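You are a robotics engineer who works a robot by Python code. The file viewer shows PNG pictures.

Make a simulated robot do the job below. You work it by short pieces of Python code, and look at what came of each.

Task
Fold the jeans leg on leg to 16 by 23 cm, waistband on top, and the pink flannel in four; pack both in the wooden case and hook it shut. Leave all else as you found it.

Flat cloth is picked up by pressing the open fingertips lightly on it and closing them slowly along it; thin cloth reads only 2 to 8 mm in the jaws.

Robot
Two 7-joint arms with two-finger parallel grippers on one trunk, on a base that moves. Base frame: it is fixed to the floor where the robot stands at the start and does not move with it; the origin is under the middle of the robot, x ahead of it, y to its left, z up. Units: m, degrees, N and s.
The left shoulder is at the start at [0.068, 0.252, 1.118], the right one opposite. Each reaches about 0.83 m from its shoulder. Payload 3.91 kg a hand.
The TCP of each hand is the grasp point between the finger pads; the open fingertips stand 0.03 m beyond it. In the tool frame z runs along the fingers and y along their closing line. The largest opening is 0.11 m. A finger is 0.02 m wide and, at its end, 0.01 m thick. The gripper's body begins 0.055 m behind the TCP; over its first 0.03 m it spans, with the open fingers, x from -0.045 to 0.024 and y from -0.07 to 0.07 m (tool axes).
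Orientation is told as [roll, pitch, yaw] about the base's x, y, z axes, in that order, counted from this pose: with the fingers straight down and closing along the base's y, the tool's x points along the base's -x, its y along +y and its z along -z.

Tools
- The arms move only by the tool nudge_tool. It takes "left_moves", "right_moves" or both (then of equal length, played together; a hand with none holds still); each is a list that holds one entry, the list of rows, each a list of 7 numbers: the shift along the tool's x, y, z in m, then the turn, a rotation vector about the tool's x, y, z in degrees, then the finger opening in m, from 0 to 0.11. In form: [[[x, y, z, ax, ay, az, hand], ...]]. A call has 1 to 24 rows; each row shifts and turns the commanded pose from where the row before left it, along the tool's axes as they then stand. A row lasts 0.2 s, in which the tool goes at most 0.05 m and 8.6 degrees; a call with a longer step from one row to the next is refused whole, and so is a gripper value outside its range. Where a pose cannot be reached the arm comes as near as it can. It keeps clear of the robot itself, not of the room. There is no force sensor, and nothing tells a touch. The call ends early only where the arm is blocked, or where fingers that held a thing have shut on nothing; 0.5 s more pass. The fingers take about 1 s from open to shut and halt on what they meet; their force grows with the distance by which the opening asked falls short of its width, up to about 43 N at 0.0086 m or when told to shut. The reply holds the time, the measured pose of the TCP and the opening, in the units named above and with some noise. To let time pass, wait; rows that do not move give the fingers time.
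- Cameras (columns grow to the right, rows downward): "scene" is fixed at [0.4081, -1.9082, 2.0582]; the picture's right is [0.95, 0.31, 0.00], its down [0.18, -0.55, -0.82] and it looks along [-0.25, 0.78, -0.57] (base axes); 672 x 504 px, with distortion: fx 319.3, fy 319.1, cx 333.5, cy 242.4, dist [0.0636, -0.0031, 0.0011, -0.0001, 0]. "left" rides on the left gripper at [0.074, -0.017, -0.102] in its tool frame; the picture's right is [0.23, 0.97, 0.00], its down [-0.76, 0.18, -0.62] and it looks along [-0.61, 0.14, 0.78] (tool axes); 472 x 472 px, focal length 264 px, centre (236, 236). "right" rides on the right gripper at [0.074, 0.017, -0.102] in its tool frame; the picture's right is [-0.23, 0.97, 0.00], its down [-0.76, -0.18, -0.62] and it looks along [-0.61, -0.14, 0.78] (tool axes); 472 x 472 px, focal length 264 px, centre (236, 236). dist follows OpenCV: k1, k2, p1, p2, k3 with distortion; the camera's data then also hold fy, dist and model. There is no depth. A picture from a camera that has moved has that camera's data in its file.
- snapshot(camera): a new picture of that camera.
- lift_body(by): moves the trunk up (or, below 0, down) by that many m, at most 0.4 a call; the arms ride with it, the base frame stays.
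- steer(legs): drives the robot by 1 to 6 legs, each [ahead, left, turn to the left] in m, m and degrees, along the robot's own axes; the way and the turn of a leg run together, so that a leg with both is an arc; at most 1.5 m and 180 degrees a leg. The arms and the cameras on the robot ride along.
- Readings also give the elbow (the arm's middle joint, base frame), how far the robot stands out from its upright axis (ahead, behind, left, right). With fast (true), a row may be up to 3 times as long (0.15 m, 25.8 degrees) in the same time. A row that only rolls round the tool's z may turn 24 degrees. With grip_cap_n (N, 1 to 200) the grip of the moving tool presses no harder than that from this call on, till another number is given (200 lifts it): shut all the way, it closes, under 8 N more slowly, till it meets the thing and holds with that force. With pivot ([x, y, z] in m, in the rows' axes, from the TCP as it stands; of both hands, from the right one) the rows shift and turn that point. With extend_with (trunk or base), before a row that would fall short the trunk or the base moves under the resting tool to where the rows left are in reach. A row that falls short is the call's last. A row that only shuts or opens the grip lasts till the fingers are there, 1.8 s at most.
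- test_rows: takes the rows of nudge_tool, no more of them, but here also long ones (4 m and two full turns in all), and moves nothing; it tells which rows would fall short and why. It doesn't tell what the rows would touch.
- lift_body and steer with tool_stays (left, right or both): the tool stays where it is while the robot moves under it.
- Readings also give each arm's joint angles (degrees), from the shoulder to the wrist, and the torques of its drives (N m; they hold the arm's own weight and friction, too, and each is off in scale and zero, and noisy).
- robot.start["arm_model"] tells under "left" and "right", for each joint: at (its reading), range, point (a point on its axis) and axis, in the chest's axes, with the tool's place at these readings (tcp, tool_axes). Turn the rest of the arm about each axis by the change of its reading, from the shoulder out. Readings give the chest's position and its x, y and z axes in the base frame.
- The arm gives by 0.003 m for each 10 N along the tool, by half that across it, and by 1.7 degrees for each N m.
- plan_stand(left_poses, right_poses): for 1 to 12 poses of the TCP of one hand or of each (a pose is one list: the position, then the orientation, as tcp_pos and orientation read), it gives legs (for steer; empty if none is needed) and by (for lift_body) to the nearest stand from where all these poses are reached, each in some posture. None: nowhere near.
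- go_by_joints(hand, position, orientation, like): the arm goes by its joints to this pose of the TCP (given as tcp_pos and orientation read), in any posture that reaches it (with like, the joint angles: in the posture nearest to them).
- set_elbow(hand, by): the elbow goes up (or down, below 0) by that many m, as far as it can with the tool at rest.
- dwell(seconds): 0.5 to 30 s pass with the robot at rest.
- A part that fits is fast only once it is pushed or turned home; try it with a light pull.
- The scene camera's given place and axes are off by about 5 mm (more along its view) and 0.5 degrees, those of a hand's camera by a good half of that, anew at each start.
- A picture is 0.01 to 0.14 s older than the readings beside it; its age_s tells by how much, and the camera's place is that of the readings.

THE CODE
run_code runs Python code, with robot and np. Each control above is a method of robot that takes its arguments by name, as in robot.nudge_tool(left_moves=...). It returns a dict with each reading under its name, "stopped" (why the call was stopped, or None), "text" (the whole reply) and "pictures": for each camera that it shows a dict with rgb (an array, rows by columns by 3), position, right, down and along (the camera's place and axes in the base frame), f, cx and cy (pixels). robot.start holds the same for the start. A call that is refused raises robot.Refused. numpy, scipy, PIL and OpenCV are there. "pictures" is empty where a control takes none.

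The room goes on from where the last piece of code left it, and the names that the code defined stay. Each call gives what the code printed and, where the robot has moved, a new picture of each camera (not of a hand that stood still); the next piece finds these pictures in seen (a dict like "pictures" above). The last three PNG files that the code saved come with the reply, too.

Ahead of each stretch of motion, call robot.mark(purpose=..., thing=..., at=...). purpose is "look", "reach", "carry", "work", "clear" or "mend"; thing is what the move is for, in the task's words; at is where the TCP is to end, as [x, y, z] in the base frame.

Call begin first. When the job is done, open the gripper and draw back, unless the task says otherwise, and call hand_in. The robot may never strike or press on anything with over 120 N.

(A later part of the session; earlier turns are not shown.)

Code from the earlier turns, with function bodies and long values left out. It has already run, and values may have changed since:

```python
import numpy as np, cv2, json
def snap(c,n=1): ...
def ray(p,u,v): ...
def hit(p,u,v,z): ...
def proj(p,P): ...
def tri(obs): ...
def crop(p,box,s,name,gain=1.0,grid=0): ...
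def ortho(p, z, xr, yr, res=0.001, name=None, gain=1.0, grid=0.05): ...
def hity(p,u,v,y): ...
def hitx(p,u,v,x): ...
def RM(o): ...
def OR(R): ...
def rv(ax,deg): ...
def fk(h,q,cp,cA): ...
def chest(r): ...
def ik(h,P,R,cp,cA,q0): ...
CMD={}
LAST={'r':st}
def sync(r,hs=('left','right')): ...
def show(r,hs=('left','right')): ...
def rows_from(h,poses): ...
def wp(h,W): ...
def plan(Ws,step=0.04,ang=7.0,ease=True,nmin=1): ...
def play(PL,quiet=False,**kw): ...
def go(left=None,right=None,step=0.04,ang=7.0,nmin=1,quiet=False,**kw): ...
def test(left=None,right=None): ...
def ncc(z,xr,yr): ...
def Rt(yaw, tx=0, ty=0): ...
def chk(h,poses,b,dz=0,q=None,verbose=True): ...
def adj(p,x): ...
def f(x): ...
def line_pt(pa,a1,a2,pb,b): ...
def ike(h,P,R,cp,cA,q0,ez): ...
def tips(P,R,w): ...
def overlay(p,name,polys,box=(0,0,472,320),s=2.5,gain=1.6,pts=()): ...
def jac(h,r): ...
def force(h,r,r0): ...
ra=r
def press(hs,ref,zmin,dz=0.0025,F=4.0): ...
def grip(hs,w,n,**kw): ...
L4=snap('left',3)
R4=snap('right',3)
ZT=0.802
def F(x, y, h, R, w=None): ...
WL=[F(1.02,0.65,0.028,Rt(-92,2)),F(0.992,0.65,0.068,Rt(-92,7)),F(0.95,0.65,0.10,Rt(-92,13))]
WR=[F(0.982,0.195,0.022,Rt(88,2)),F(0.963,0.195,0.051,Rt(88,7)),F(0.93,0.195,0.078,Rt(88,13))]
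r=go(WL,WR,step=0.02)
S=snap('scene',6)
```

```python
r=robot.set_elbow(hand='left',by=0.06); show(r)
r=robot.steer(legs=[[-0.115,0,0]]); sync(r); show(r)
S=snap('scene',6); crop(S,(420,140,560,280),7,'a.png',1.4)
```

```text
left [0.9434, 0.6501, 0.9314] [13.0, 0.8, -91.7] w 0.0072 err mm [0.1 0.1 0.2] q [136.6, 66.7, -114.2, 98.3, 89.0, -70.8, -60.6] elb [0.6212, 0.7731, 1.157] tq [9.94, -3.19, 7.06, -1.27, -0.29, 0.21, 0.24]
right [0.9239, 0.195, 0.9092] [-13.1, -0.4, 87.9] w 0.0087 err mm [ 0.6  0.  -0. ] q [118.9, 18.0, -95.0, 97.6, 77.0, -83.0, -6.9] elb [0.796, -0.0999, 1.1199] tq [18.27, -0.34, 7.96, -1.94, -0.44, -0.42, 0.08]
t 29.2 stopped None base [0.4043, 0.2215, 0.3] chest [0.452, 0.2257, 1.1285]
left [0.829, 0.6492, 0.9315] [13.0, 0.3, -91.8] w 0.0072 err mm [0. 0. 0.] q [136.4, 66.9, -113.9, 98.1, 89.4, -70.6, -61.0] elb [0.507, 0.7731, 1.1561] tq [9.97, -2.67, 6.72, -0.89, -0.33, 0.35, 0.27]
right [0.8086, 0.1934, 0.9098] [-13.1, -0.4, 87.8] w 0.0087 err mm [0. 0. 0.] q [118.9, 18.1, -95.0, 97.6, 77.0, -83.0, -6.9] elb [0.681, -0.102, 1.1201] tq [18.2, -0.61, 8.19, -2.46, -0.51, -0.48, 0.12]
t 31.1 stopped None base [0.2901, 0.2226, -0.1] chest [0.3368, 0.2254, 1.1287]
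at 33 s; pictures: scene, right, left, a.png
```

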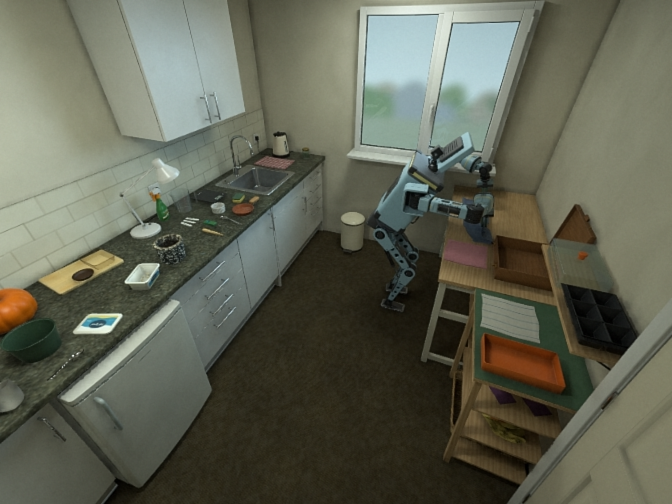

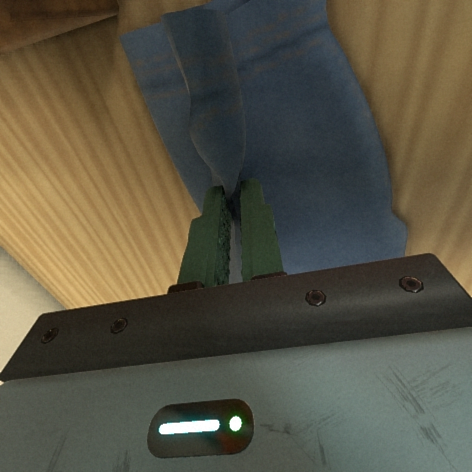

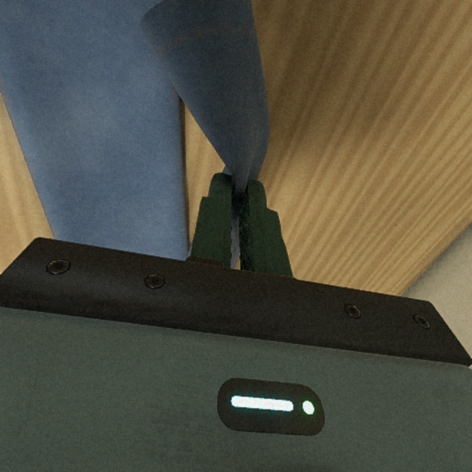

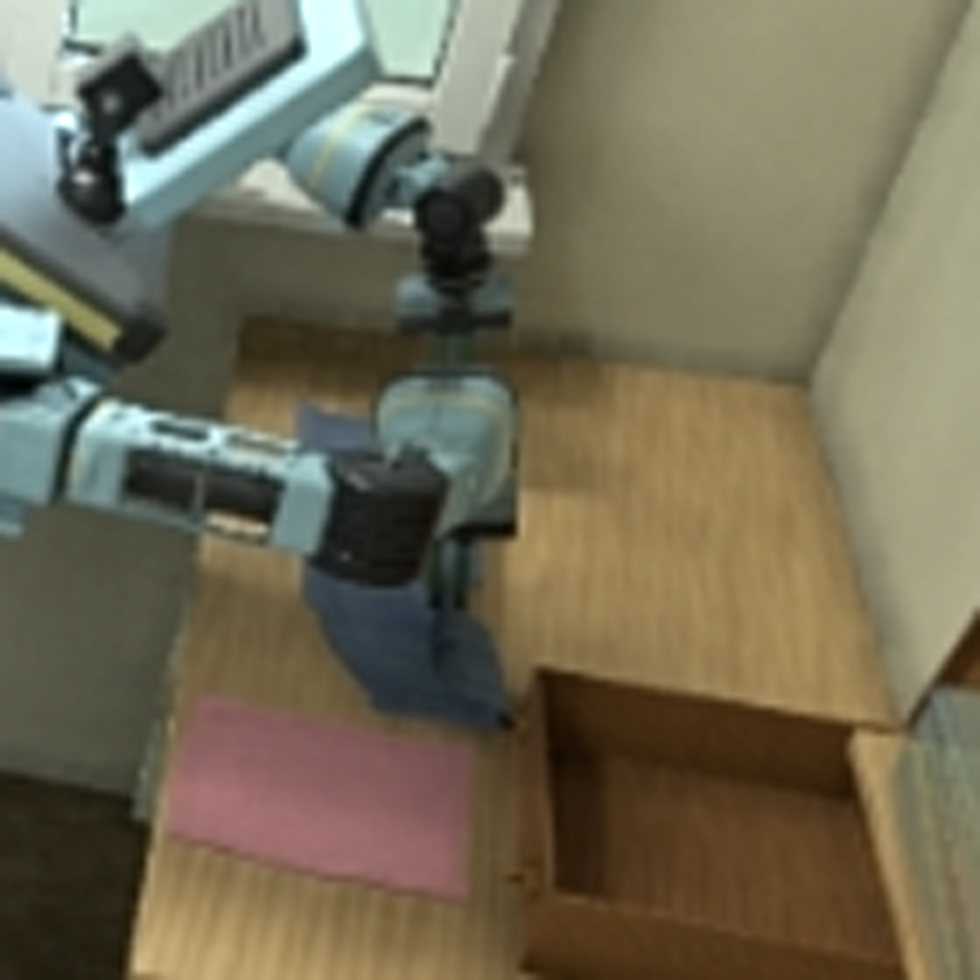

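```python
L5=snap('left',4); R5=snap('right',4)
def at_dist(p,u,v,C,d):
    o=p['position']; e=ray(p,u,v); b=e@(C-o); h=np.sqrt(max(b*b-((C-o)@(C-o)-d*d),0)); return (o+e*(b-h)).round(3),(o+e*(b+h)).round(3)
Ft=CMD['left'][0]+0.03*CMD['left'][1][:,2]
print(Ft,at_dist(L5,142,22,Ft,0.112))
print('near leg inner edge',hit(L5,184,110,0.807),hit(L5,189,250,0.807),'outer',hit(L5,2,95,0.807),hit(L5,52,235,0.807))
print('waist fold',hit(R5,120,38,0.81),'near waist',hit(R5,327,20,0.807),hit(R5,393,213,0.807))
WL=[F(0.825,0.65,0.085,Rt(-92,25)),F(0.812,0.65,0.062,Rt(-92,36))]
WR=[F(0.807,0.194,0.072,Rt(88,23)),F(0.795,0.194,0.062,Rt(88,32))]
test(WL,WR)
r=go(WL,WR,step=0.015,ang=5)
```

```text
[0.83575001 0.649141   0.9022693 ] (array([0.79 , 0.721, 0.975]), array([0.784, 0.714, 0.827]))
near leg inner edge [0.81298425 0.66548425 0.807     ] [0.82957297 0.51805543 0.807     ] outer [0.69560464 0.65809119 0.807     ] [0.7000169  0.53832166 0.807     ]
waist fold [0.88720446 0.10701716 0.81      ] near waist [0.7589923  0.13229167 0.807     ] [0.71509171 0.27151434 0.807     ]
every row is in reach
left [0.7951, 0.6499, 0.888] [35.8, 1.1, -91.5] w 0.0075 err mm [ 0.7 -0.1 -0.3] q [129.2, 82.3, -116.0, 118.6, 56.4, -49.3, -42.0] elb [0.427, 0.8039, 1.1198] tq [6.34, -1.47, 6.27, 0.51, -0.34, 0.62, 0.19]
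right [0.7789, 0.1945, 0.8886] [-31.9, -1.3, 88.3] w 0.0087 err mm [-0.2  0.5 -0.8] q [117.8, 19.3, -101.9, 114.5, 52.5, -83.7, 12.7] elb [0.6792, -0.109, 1.1101] tq [17.16, 0.04, 7.58, -1.64, -0.77, -0.64, 0.14]
t 34.2 stopped None base [0.2897, 0.2226, -0.1] chest [0.3376, 0.2254, 1.1287]
at 34 s; pictures: scene, right, left
```

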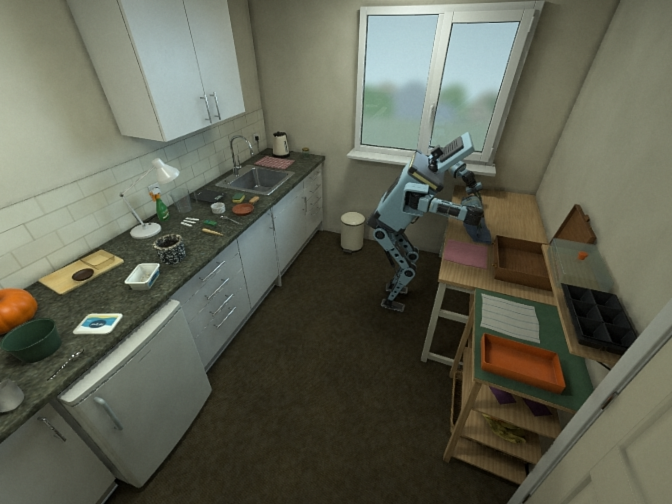

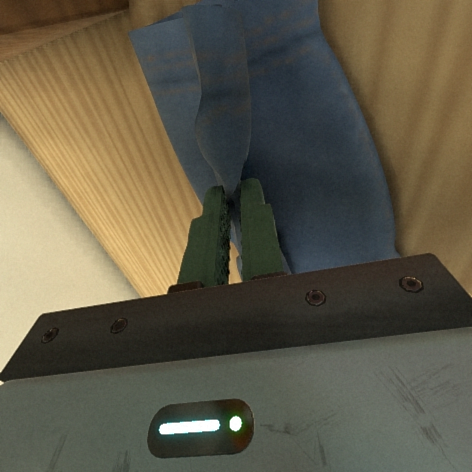

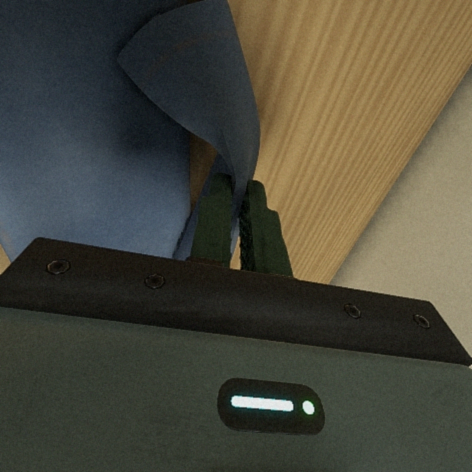

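```python
L6=snap('left',8); R6=snap('right',8)
crop(L6,(0,0,330,280),4,'a.png',2.2,20); crop(R6,(100,0,430,300),4,'b.png',2.0,20)
print(hit(L6,118,60,0.808),hit(L6,118,60,0.82),'near inner edge',hit(L6,190,140,0.807),hit(L6,190,215,0.807))
r=LAST['r']; cp,cA=chest(r); q=np.array(r['left_joint angles'])
for P,R,_ in [F(0.815,0.65,0.075,Rt(-92,58)),F(0.79,0.65,0.045,Rt(-92,55)),F(0.75,0.65,0.014,Rt(-92,45))]:
    q,e,el=ik('left',P,R,cp,cA,q); print(q.round(0),round(e,1),el.round(3),'up:',[np.round(x,2) for x in ike('left',P,R,cp,cA,q,1.2)])
q=np.array(r['right_joint angles'])
for P,R,_ in [F(0.79,0.194,0.045,Rt(88,45)),F(0.775,0.194,0.014,Rt(88,45))]:
    q,e,el=ik('right',P,R,cp,cA,q); print(q.round(0),round(e,1),el.round(3))
```

```text
[0.76907438 0.70013269 0.808     ] [0.76553233 0.70196434 0.82      ] near inner edge [0.81255272 0.65929401 0.807     ] [0.81896539 0.59621243 0.807     ]
[ 123.   89. -120.  126.   12.  -37.  -11.] 0.0 [0.39  0.81  1.107] up: [array([ 147.65,   87.97, -145.  ,  125.54,   10.62,  -36.99,   -8.85]), np.float64(0.07), array([0.39, 0.81, 1.11])]
[ 121.   90. -122.  127.    9.  -37.   -9.] 0.0 [0.381 0.81  1.104] up: [array([ -8.06, 112.15,  -6.65, 126.87, -12.91, -38.1 ,  30.44]), np.float64(0.0), array([0.45, 0.79, 1.2 ])]
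[ 119.   92. -122.  129.   23.  -40.  -21.] 0.0 [0.367 0.811 1.104] up: [array([-4.1600e+00,  1.1115e+02, -1.1770e+01,  1.2910e+02, -1.0000e-01,
       -3.4600e+01,  1.8760e+01]), np.float64(0.0), array([0.44, 0.79, 1.2 ])]
[ 115.   17. -109.  120.   34.  -89.   23.] 0.0 [ 0.68  -0.099  1.09 ]
[ 111.   16. -112.  120.   30.  -90.   26.] 0.0 [ 0.679 -0.093  1.069]
at 35 s; pictures: a.png, b.png
```

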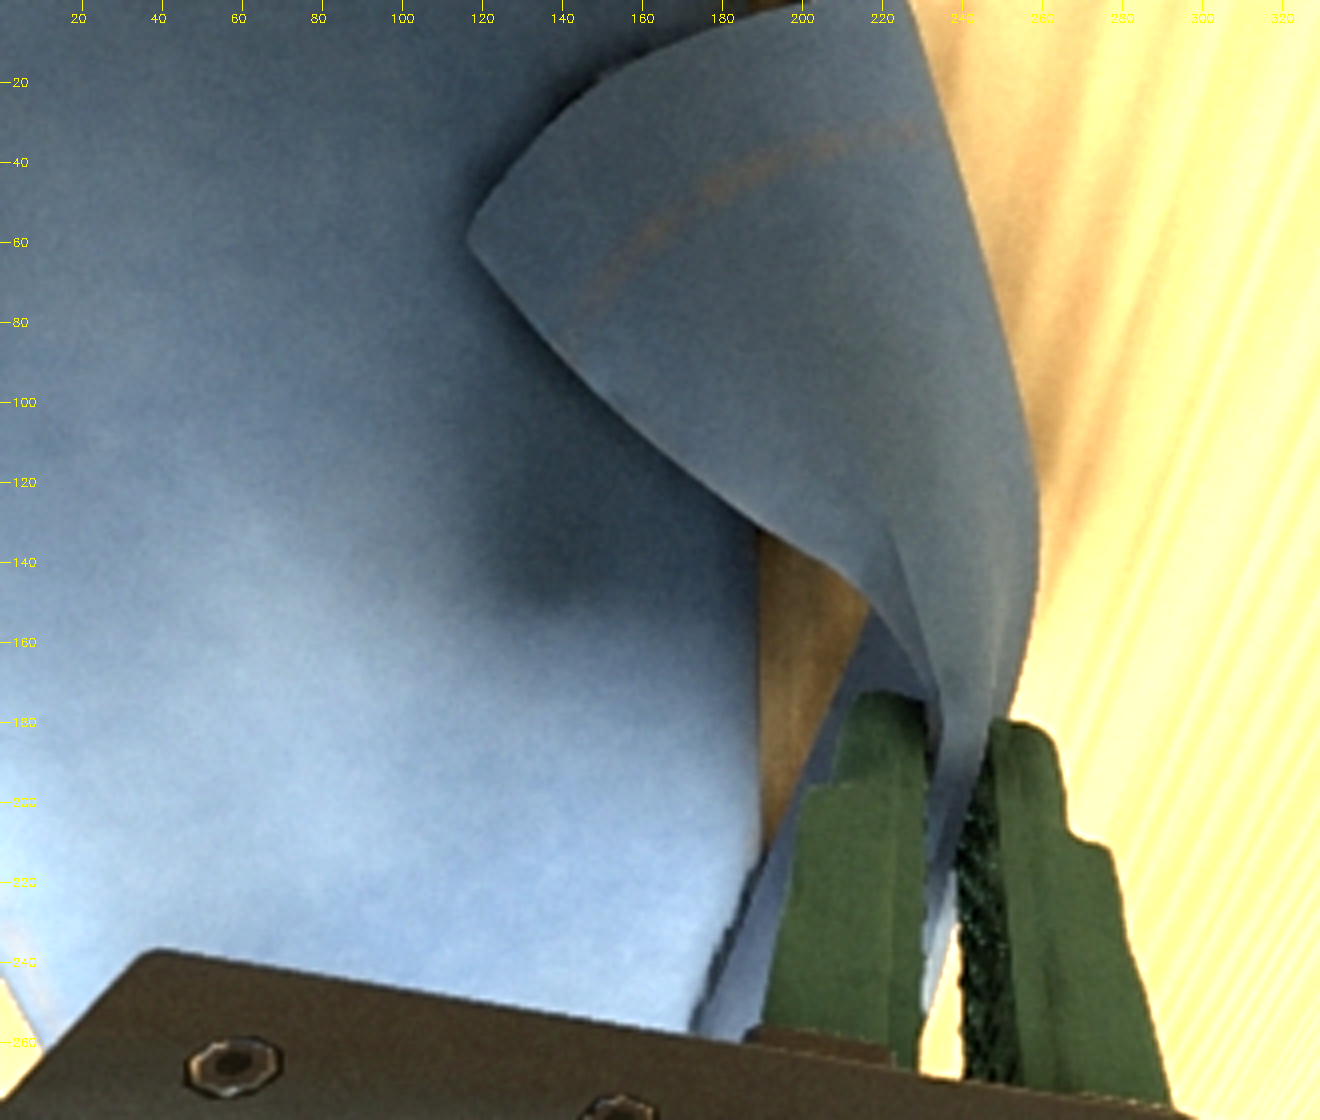

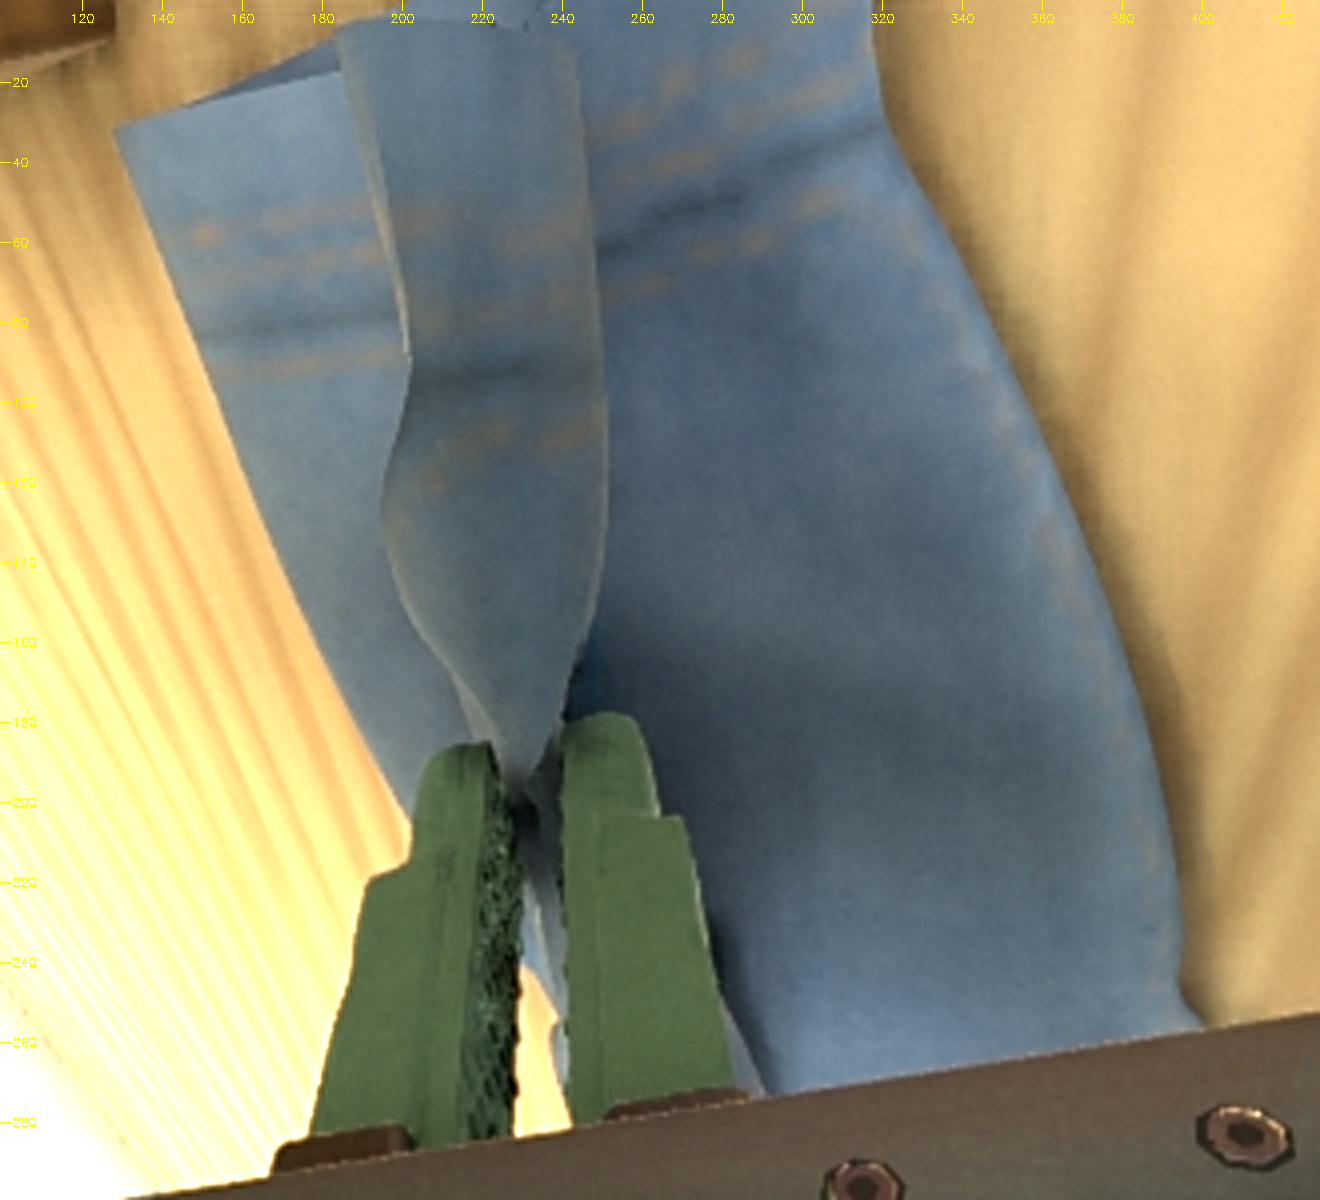

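```python
robot.mark(purpose='mend',thing='jeans cuff corner about to roll under',at=[0.80,0.65,0.91])
WL=[F(0.828,0.65,0.09,Rt(-92,48)),F(0.832,0.65,0.095,Rt(-92,64))]
test(WL)
r=go(WL,step=0.015,ang=5)
L6=snap('left',6); crop(L6,(0,0,400,280),3,'a.png',1.8,20)
S=snap('scene',6); crop(S,(440,160,520,250),11,'b.png',1.5)
```

```text
every row is in reach
left [0.8052, 0.6501, 0.9089] [63.9, 1.9, -91.0] w 0.0075 err mm [ 0.2  0.1 -1.3] q [118.9, 87.7, -115.6, 124.4, 1.8, -36.4, -2.6] elb [0.3948, 0.8091, 1.1068] tq [5.79, 0.35, 5.94, 1.63, -0.49, -0.13, 0.21]
t 36.5 stopped None base [0.2897, 0.2226, -0.1] chest [0.3376, 0.2254, 1.1287]
at 37 s; pictures: scene, left, a.png, b.png
```

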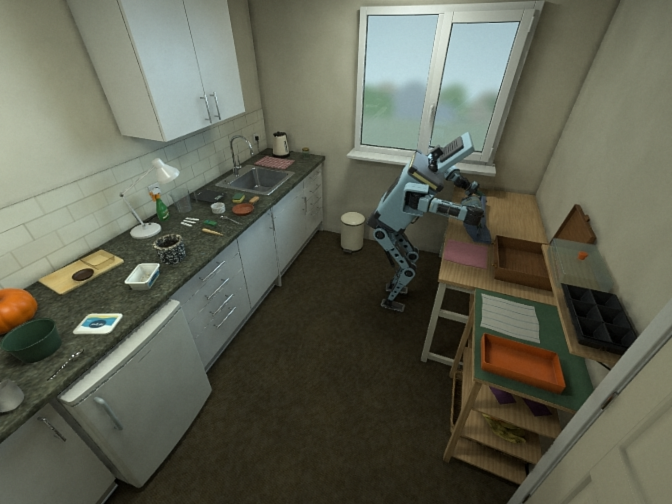

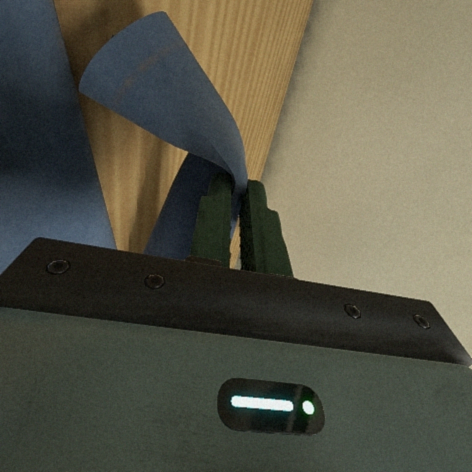

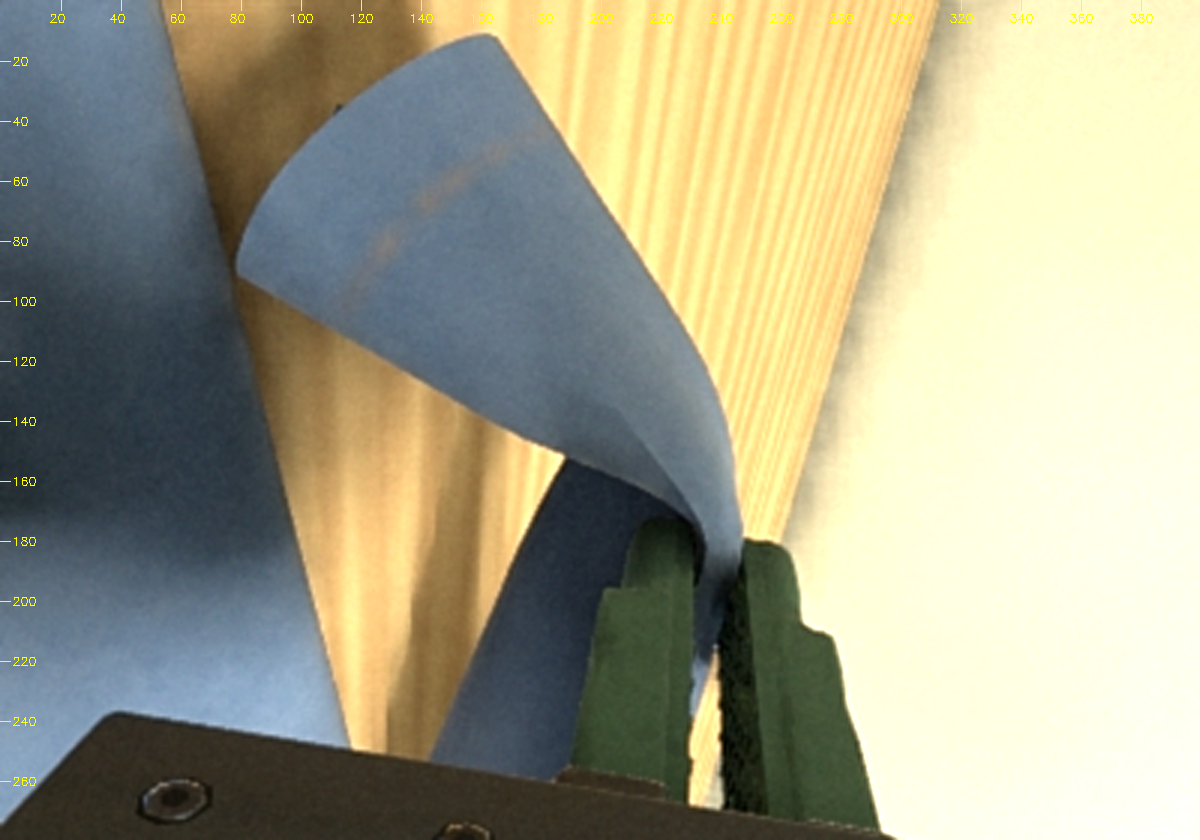

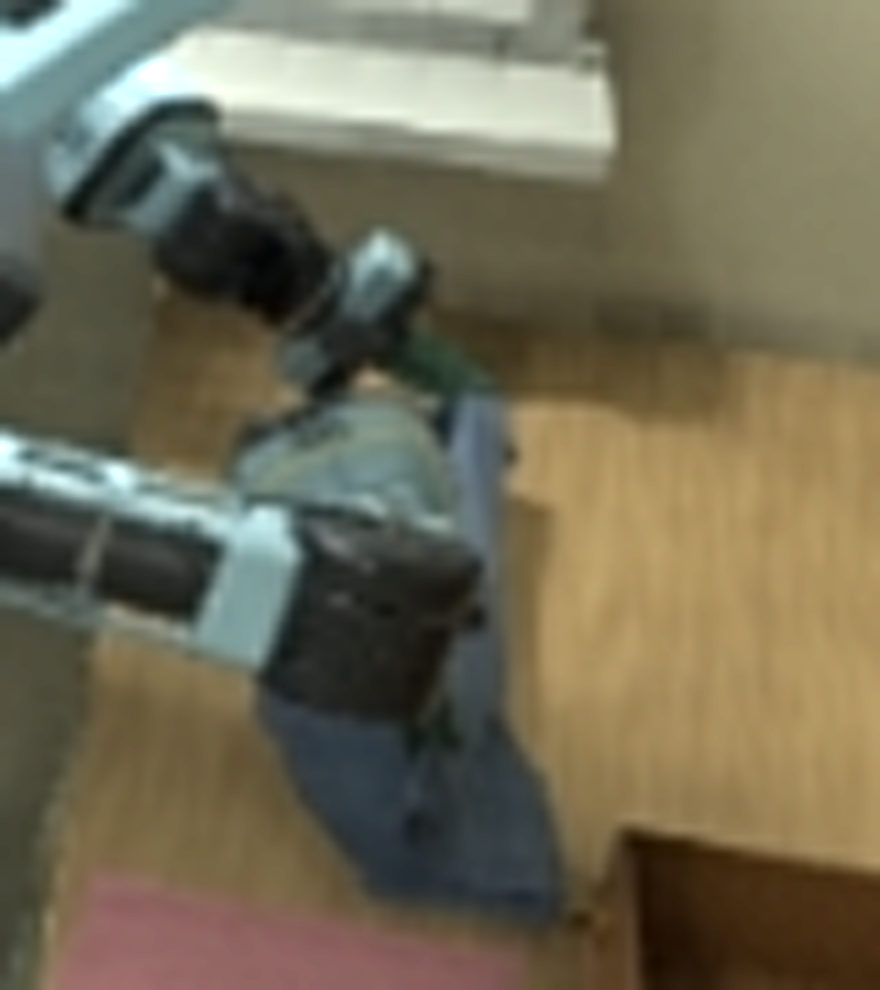

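```python
robot.mark(purpose='work',thing='fold the jeans leg on leg',at=[0.73,0.65,0.84])
WL=[F(0.834,0.65,0.072,Rt(-92,64)),F(0.815,0.65,0.052,Rt(-92,60)),F(0.79,0.65,0.04,Rt(-92,55))]
WR=[F(0.793,0.194,0.057,Rt(88,36)),F(0.788,0.194,0.05,Rt(88,40)),F(0.782,0.194,0.04,Rt(88,44))]
r=go(WL,WR,step=0.012,ang=5)
L7=snap('left',6); R7=snap('right',6); crop(L7,(0,0,400,280),3,'a.png',1.8,20)
S=snap('scene',6); crop(S,(440,160,520,250),11,'b.png',1.5)
```

```text
left [0.7657, 0.6494, 0.8582] [55.2, 1.5, -91.3] w 0.0075 err mm [ 0.3 -0.6 -1. ] q [114.2, 89.4, -117.0, 126.2, 6.2, -36.7, -6.7] elb [0.384, 0.81, 1.104] tq [4.27, 0.73, 5.45, 2.92, -0.51, 0.06, 0.27]
right [0.7615, 0.1943, 0.8628] [-44.0, -1.3, 88.8] w 0.0087 err mm [ 0.3  0.3 -0.8] q [115.1, 16.9, -109.7, 120.1, 34.6, -88.8, 24.1] elb [0.6811, -0.0959, 1.0908] tq [16.3, -0.48, 7.76, -1.11, -0.8, -0.62, 0.04]
t 38.7 stopped None base [0.2897, 0.2226, -0.1] chest [0.3374, 0.2254, 1.129]
at 39 s; pictures: scene, right, left, a.png, b.png
```

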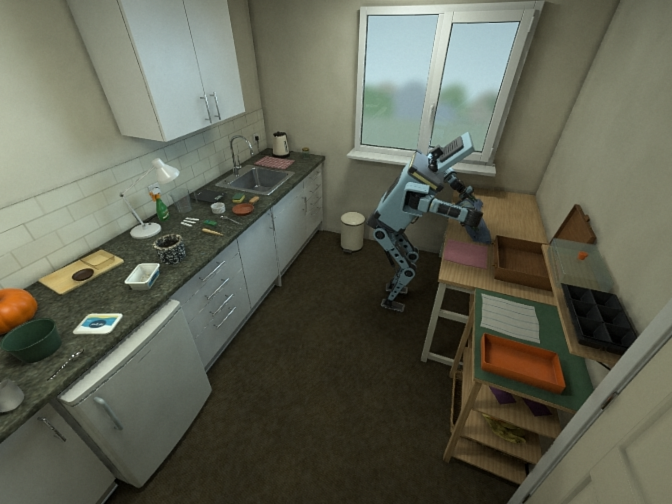

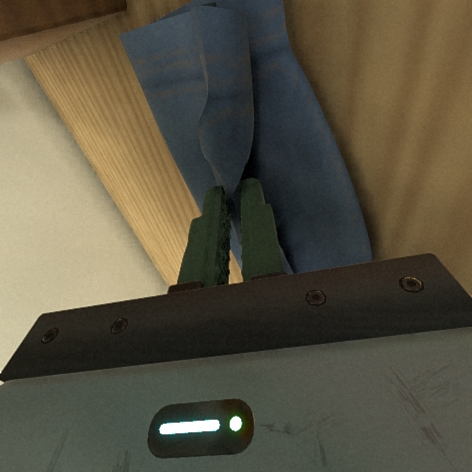

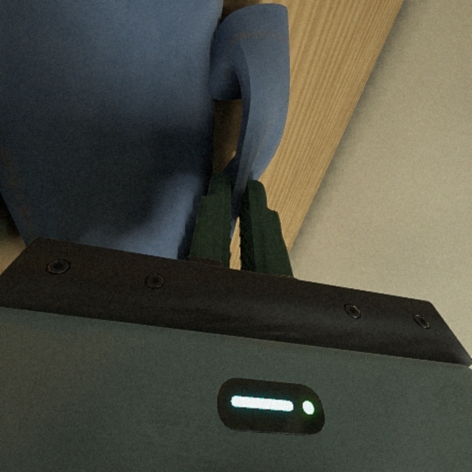

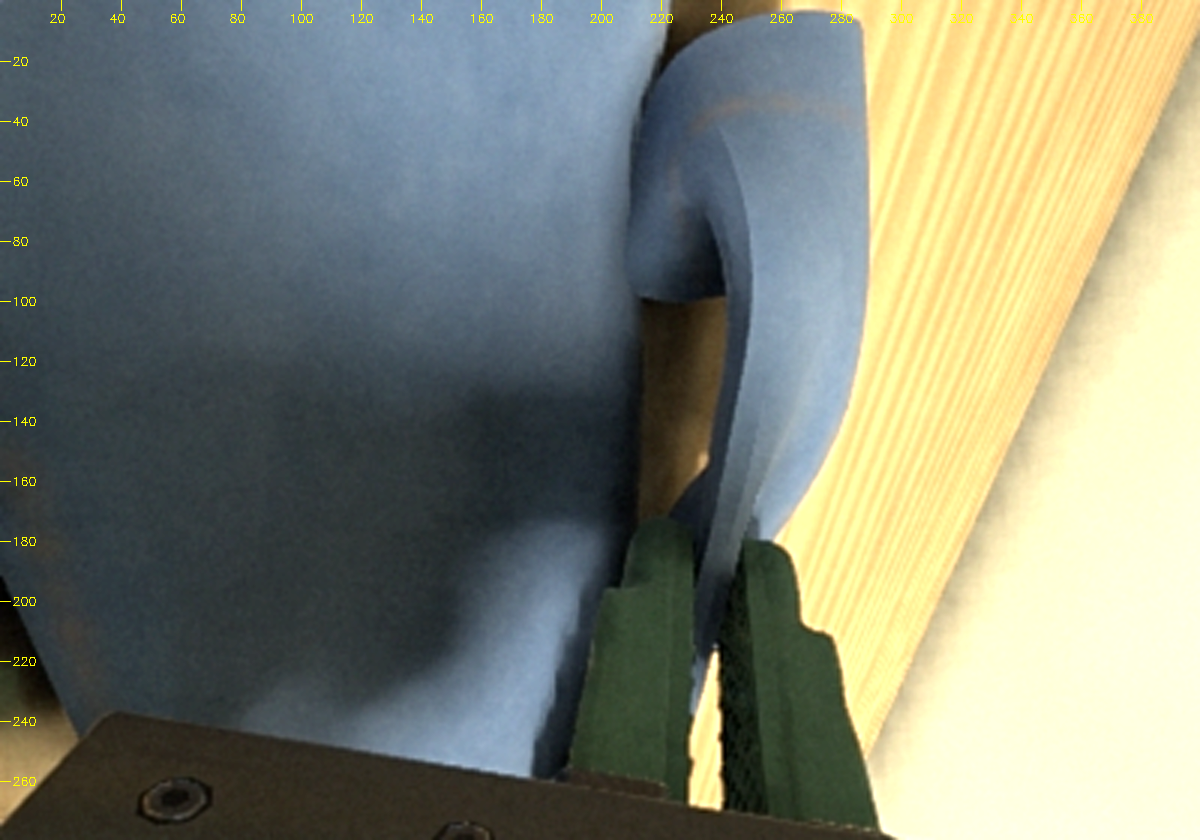

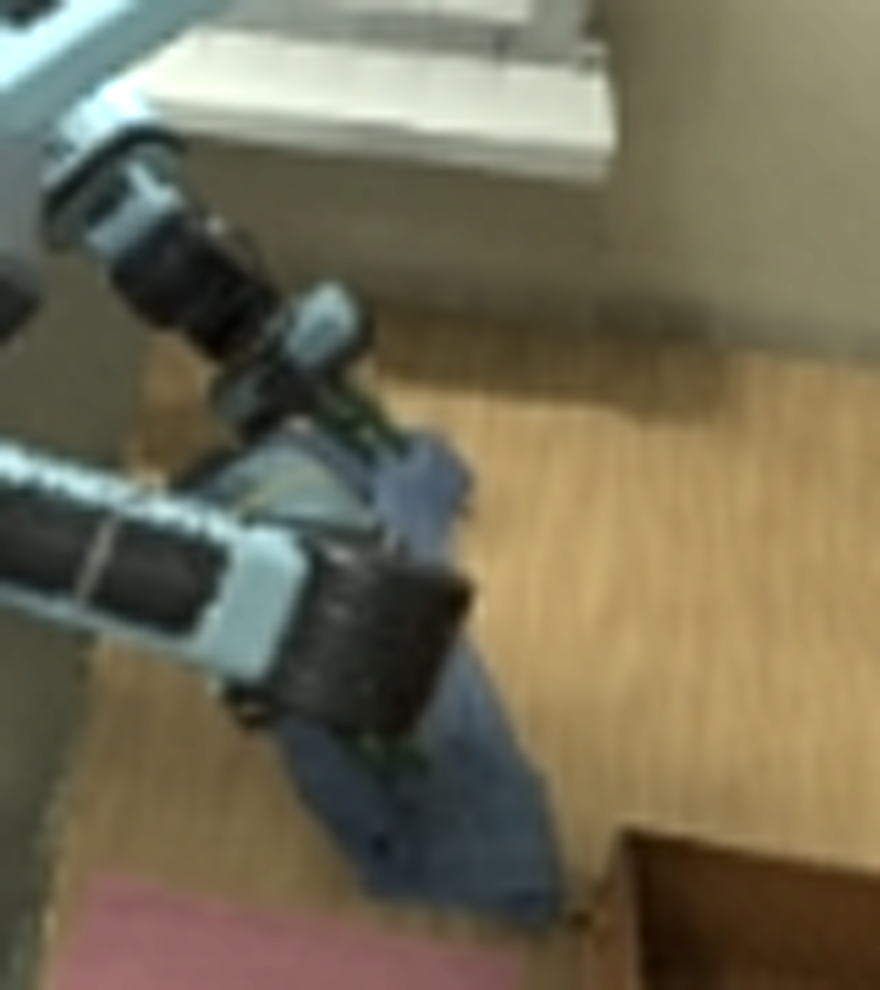

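```python
print([hit(L7,u,v,0.806).round(3) for u,v in[(222,2),(211,60),(213,140),(208,175),(0,192),(26,243)]])
print('cuff',[hit(L7,u,v,0.806).round(3) for u,v in[(212,97),(240,99),(260,5),(287,8)]])
print('right: fold',hit(R7,120,33,0.81).round(3),'near edge',[hit(R7,u,v,0.806).round(3) for u,v in[(284,10),(294,55),(350,170),(372,255)]])
crop(R7,(100,0,430,300),4,'b.png',2.0,20)
ortho(L7,0.806,(0.62,0.95),(0.5,0.8),0.0004,'a.png',2.0)
```

```text
[array([0.801, 0.731, 0.806]), array([0.798, 0.708, 0.806]), array([0.809, 0.666, 0.806]), array([0.809, 0.641, 0.806]), array([0.698, 0.667, 0.806]), array([0.699, 0.644, 0.806])]
cuff [array([0.803, 0.691, 0.806]), array([0.832, 0.688, 0.806]), array([0.834, 0.735, 0.806]), array([0.866, 0.738, 0.806])]
right: fold [0.895 0.105 0.81 ] near edge [array([0.76 , 0.122, 0.806]), array([0.757, 0.138, 0.806]), array([0.731, 0.191, 0.806]), array([0.718, 0.245, 0.806])]
at 39 s; pictures: b.png, a.png
```

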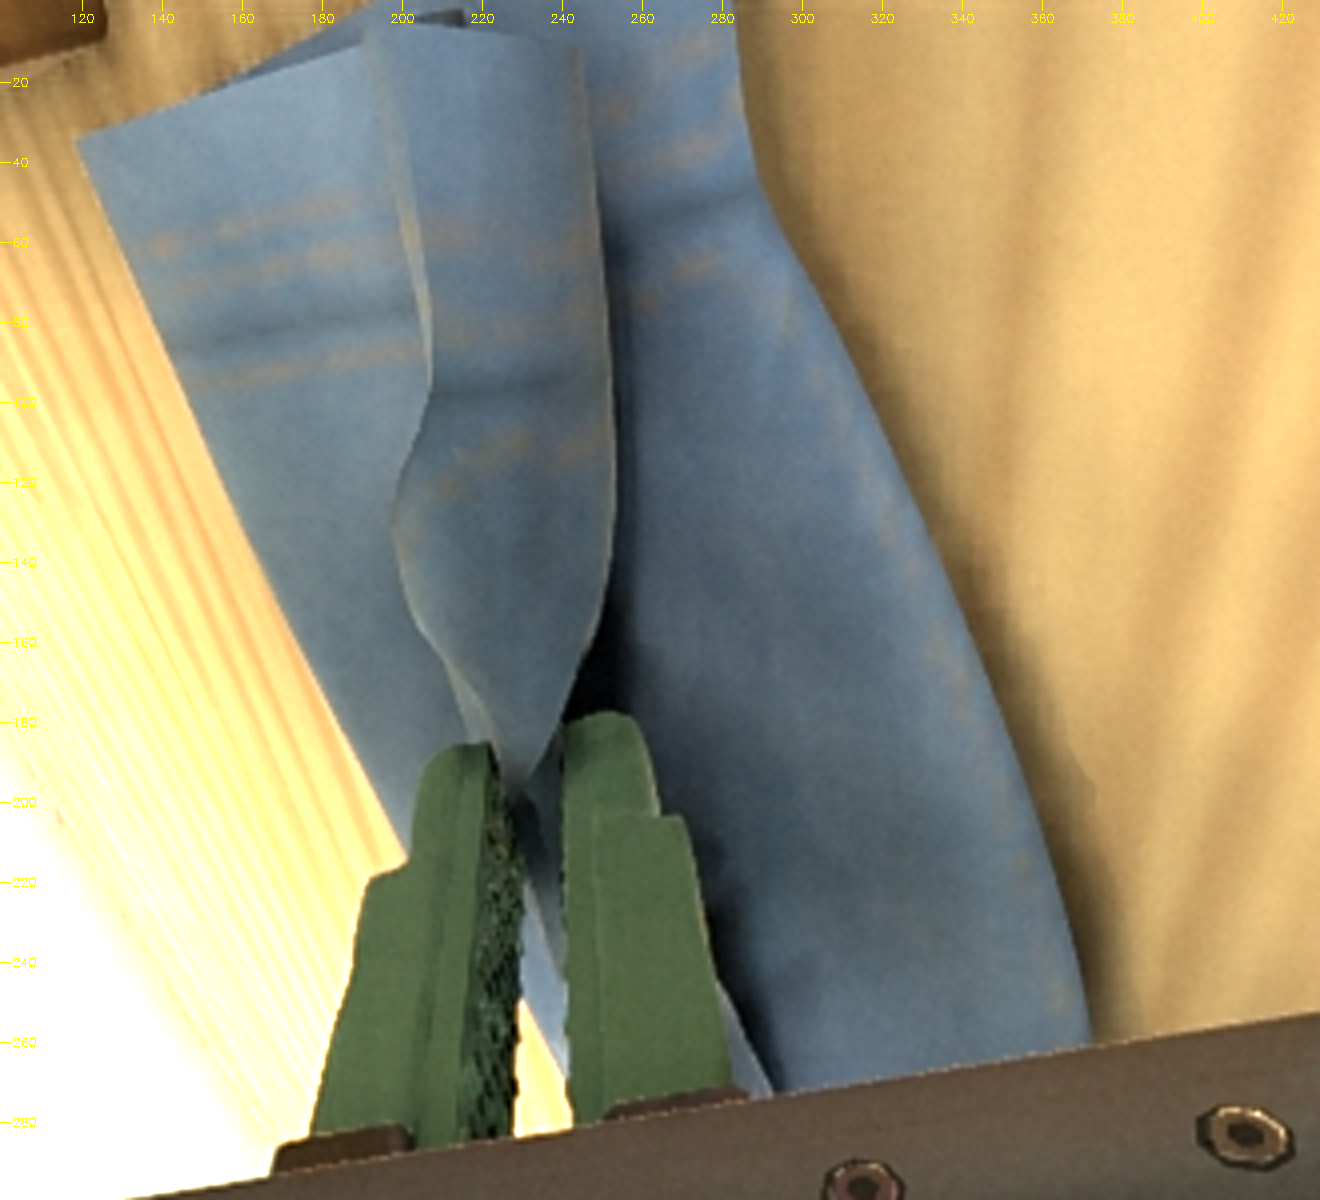

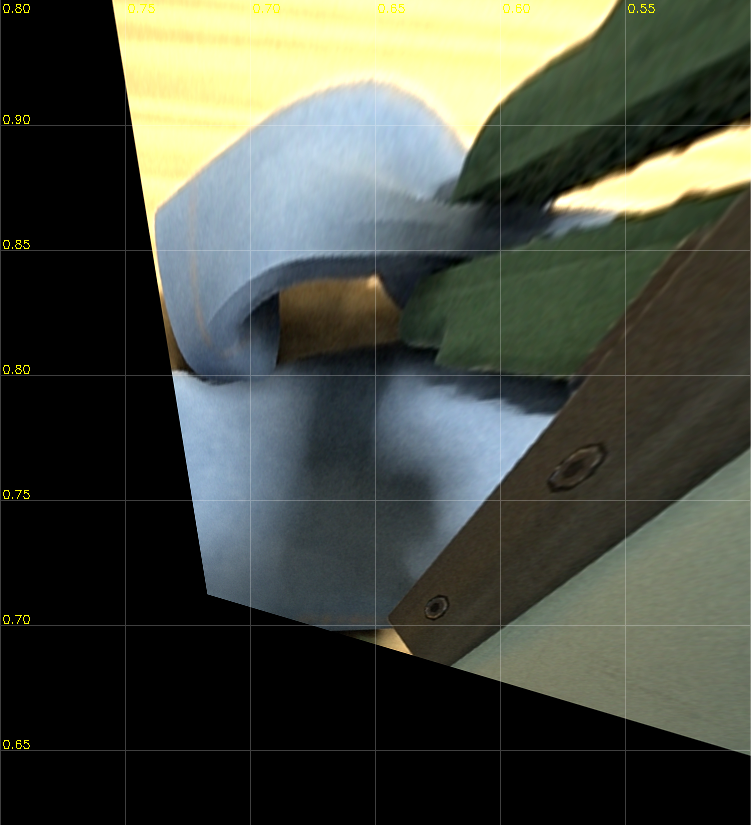

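```python
WL=[F(0.765,0.648,0.05,Rt(-92,52)),F(0.745,0.648,0.04,Rt(-92,48)),F(0.738,0.648,0.024,Rt(-92,45))]
WR=[F(0.779,0.194,0.034,Rt(88,44)),F(0.776,0.194,0.028,Rt(88,44)),F(0.773,0.194,0.022,Rt(88,44))]
r=go(WL,WR,step=0.012,ang=5)
L7=snap('left',6); R7=snap('right',6); crop(L7,(0,0,400,280),3,'a.png',1.8,20)
S=snap('scene',6); crop(S,(440,160,520,250),11,'b.png',1.5)
```

```text
left [0.7172, 0.6481, 0.8468] [44.8, 1.3, -91.5] w 0.0075 err mm [ 0.4  0.1 -0.4] q [118.1, 95.1, -119.3, 131.9, 24.6, -40.7, -23.7] elb [0.3509, 0.8109, 1.104] tq [2.88, -0.15, 5.47, 3.92, -0.41, 0.35, 0.23]
right [0.7526, 0.194, 0.8449] [-44.0, -1.3, 88.8] w 0.0087 err mm [ 0.4  0.  -0.7] q [113.1, 16.4, -111.2, 120.3, 32.0, -89.4, 25.7] elb [0.68, -0.0929, 1.0781] tq [15.89, -1.75, 7.02, -0.52, -0.76, -0.59, 0.02]
t 40.7 stopped None base [0.2897, 0.2226, -0.1] chest [0.3375, 0.2255, 1.1283]
at 41 s; pictures: scene, right, left, a.png, b.png
```

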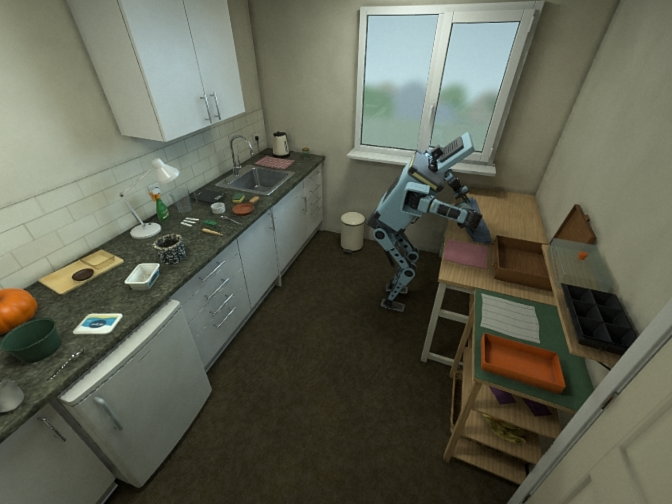

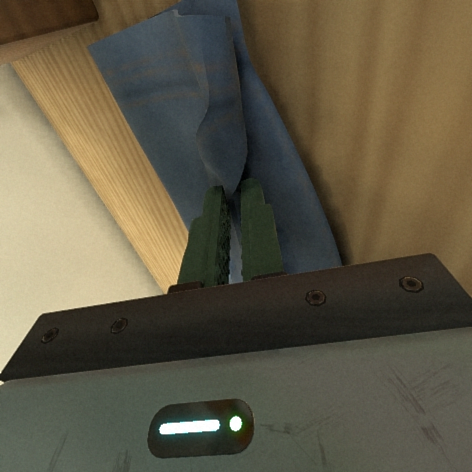

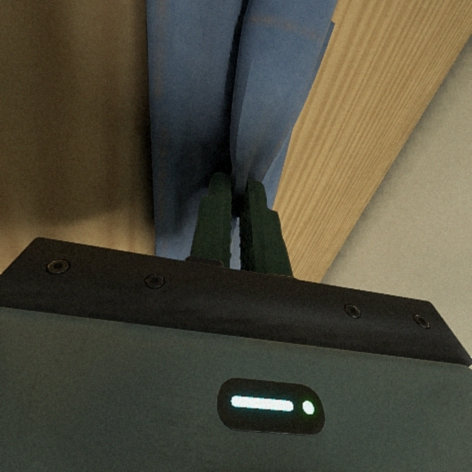

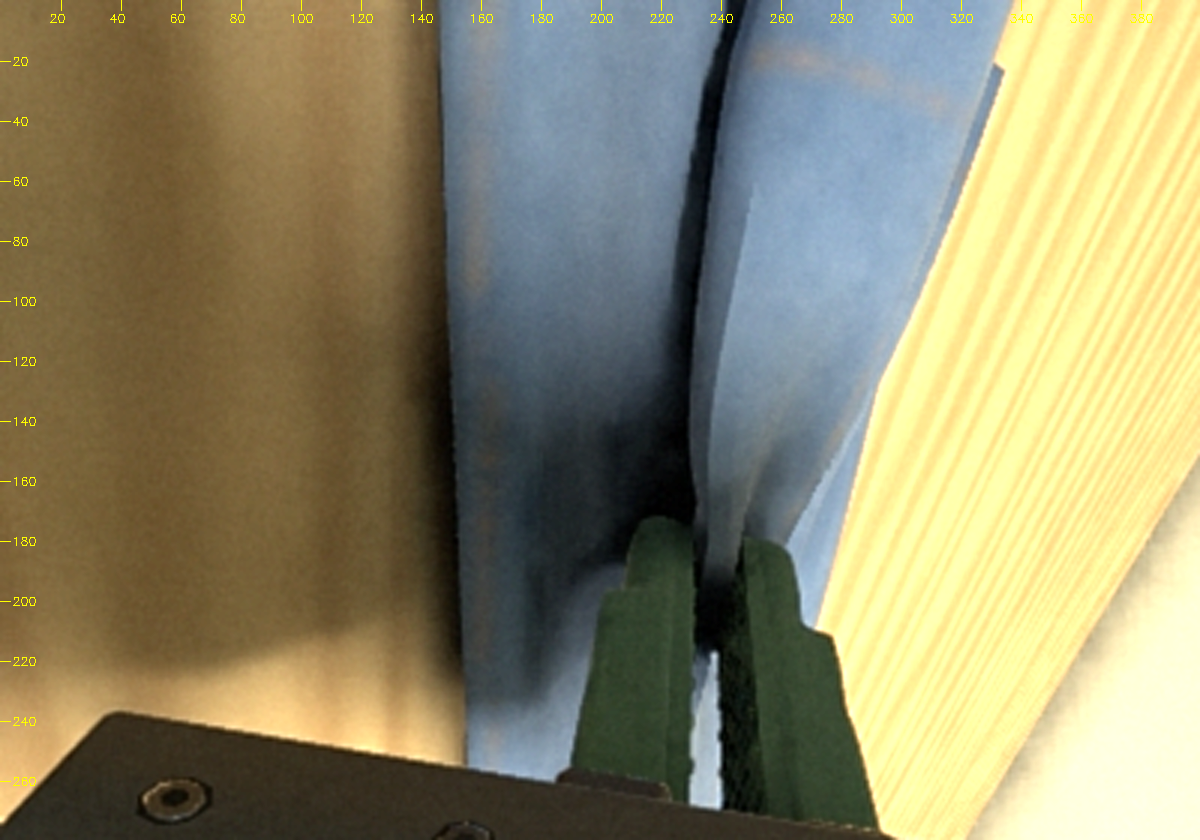

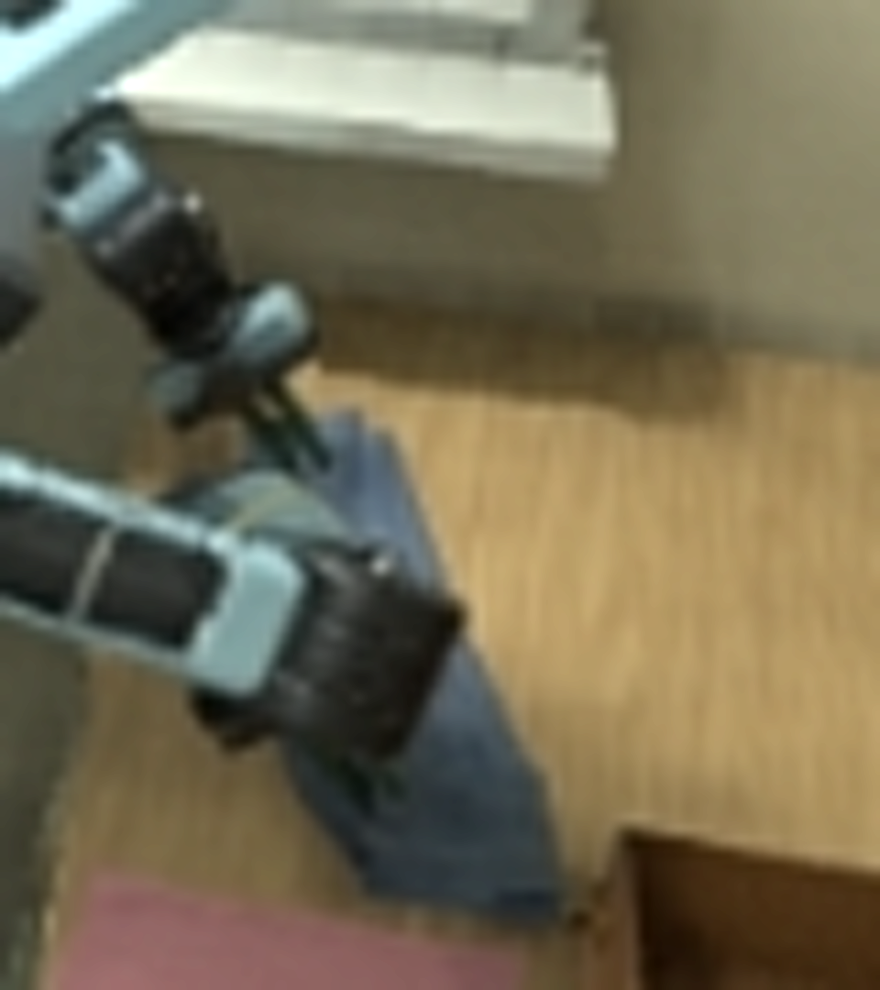

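```python
robot.mark(purpose='clear',thing='jeans, folded leg on leg',at=[0.68,0.65,0.92])
WL=[F(0.736,0.648,0.036,Rt(-92,44),0.035),F(0.70,0.648,0.062,Rt(-92,38),0.05),F(0.70,0.648,0.11,Rt(-92,22),0.05)]
WR=[F(0.771,0.194,0.034,Rt(88,43),0.035),F(0.735,0.194,0.06,Rt(88,38),0.05),F(0.735,0.194,0.11,Rt(88,22),0.05)]
PL=plan({'left':WL[:1],'right':WR[:1]},nmin=3); 
play(PL,quiet=True)
r=go(WL[1:],WR[1:],step=0.025,ang=6)
L8=snap('left',6); R8=snap('right',6)
S=snap('scene',6); crop(S,(440,170,520,260),11,'b.png',1.5)
```

```text
left [0.6888, 0.6481, 0.9388] [22.1, 0.6, -92.1] w 0.0495 err mm [ 0.   0.1 -1. ] q [125.5, 95.2, -97.9, 132.5, 75.4, -72.4, -52.7] elb [0.355, 0.8119, 1.1149] tq [3.86, -1.09, 5.85, 1.16, -0.14, 0.42, 0.25]
right [0.7239, 0.1949, 0.9389] [-22.0, -0.7, 88.1] w 0.0498 err mm [ 0.1  0.9 -0.9] q [121.1, 20.0, -93.5, 120.3, 69.4, -90.6, 12.8] elb [0.6782, -0.112, 1.1339] tq [16.51, -1.21, 7.93, -1.83, -0.57, -0.43, 0.11]
t 43.7 stopped None base [0.2896, 0.2226, -0.1] chest [0.3374, 0.2254, 1.129]
at 44 s; pictures: scene, right, left, b.png
```

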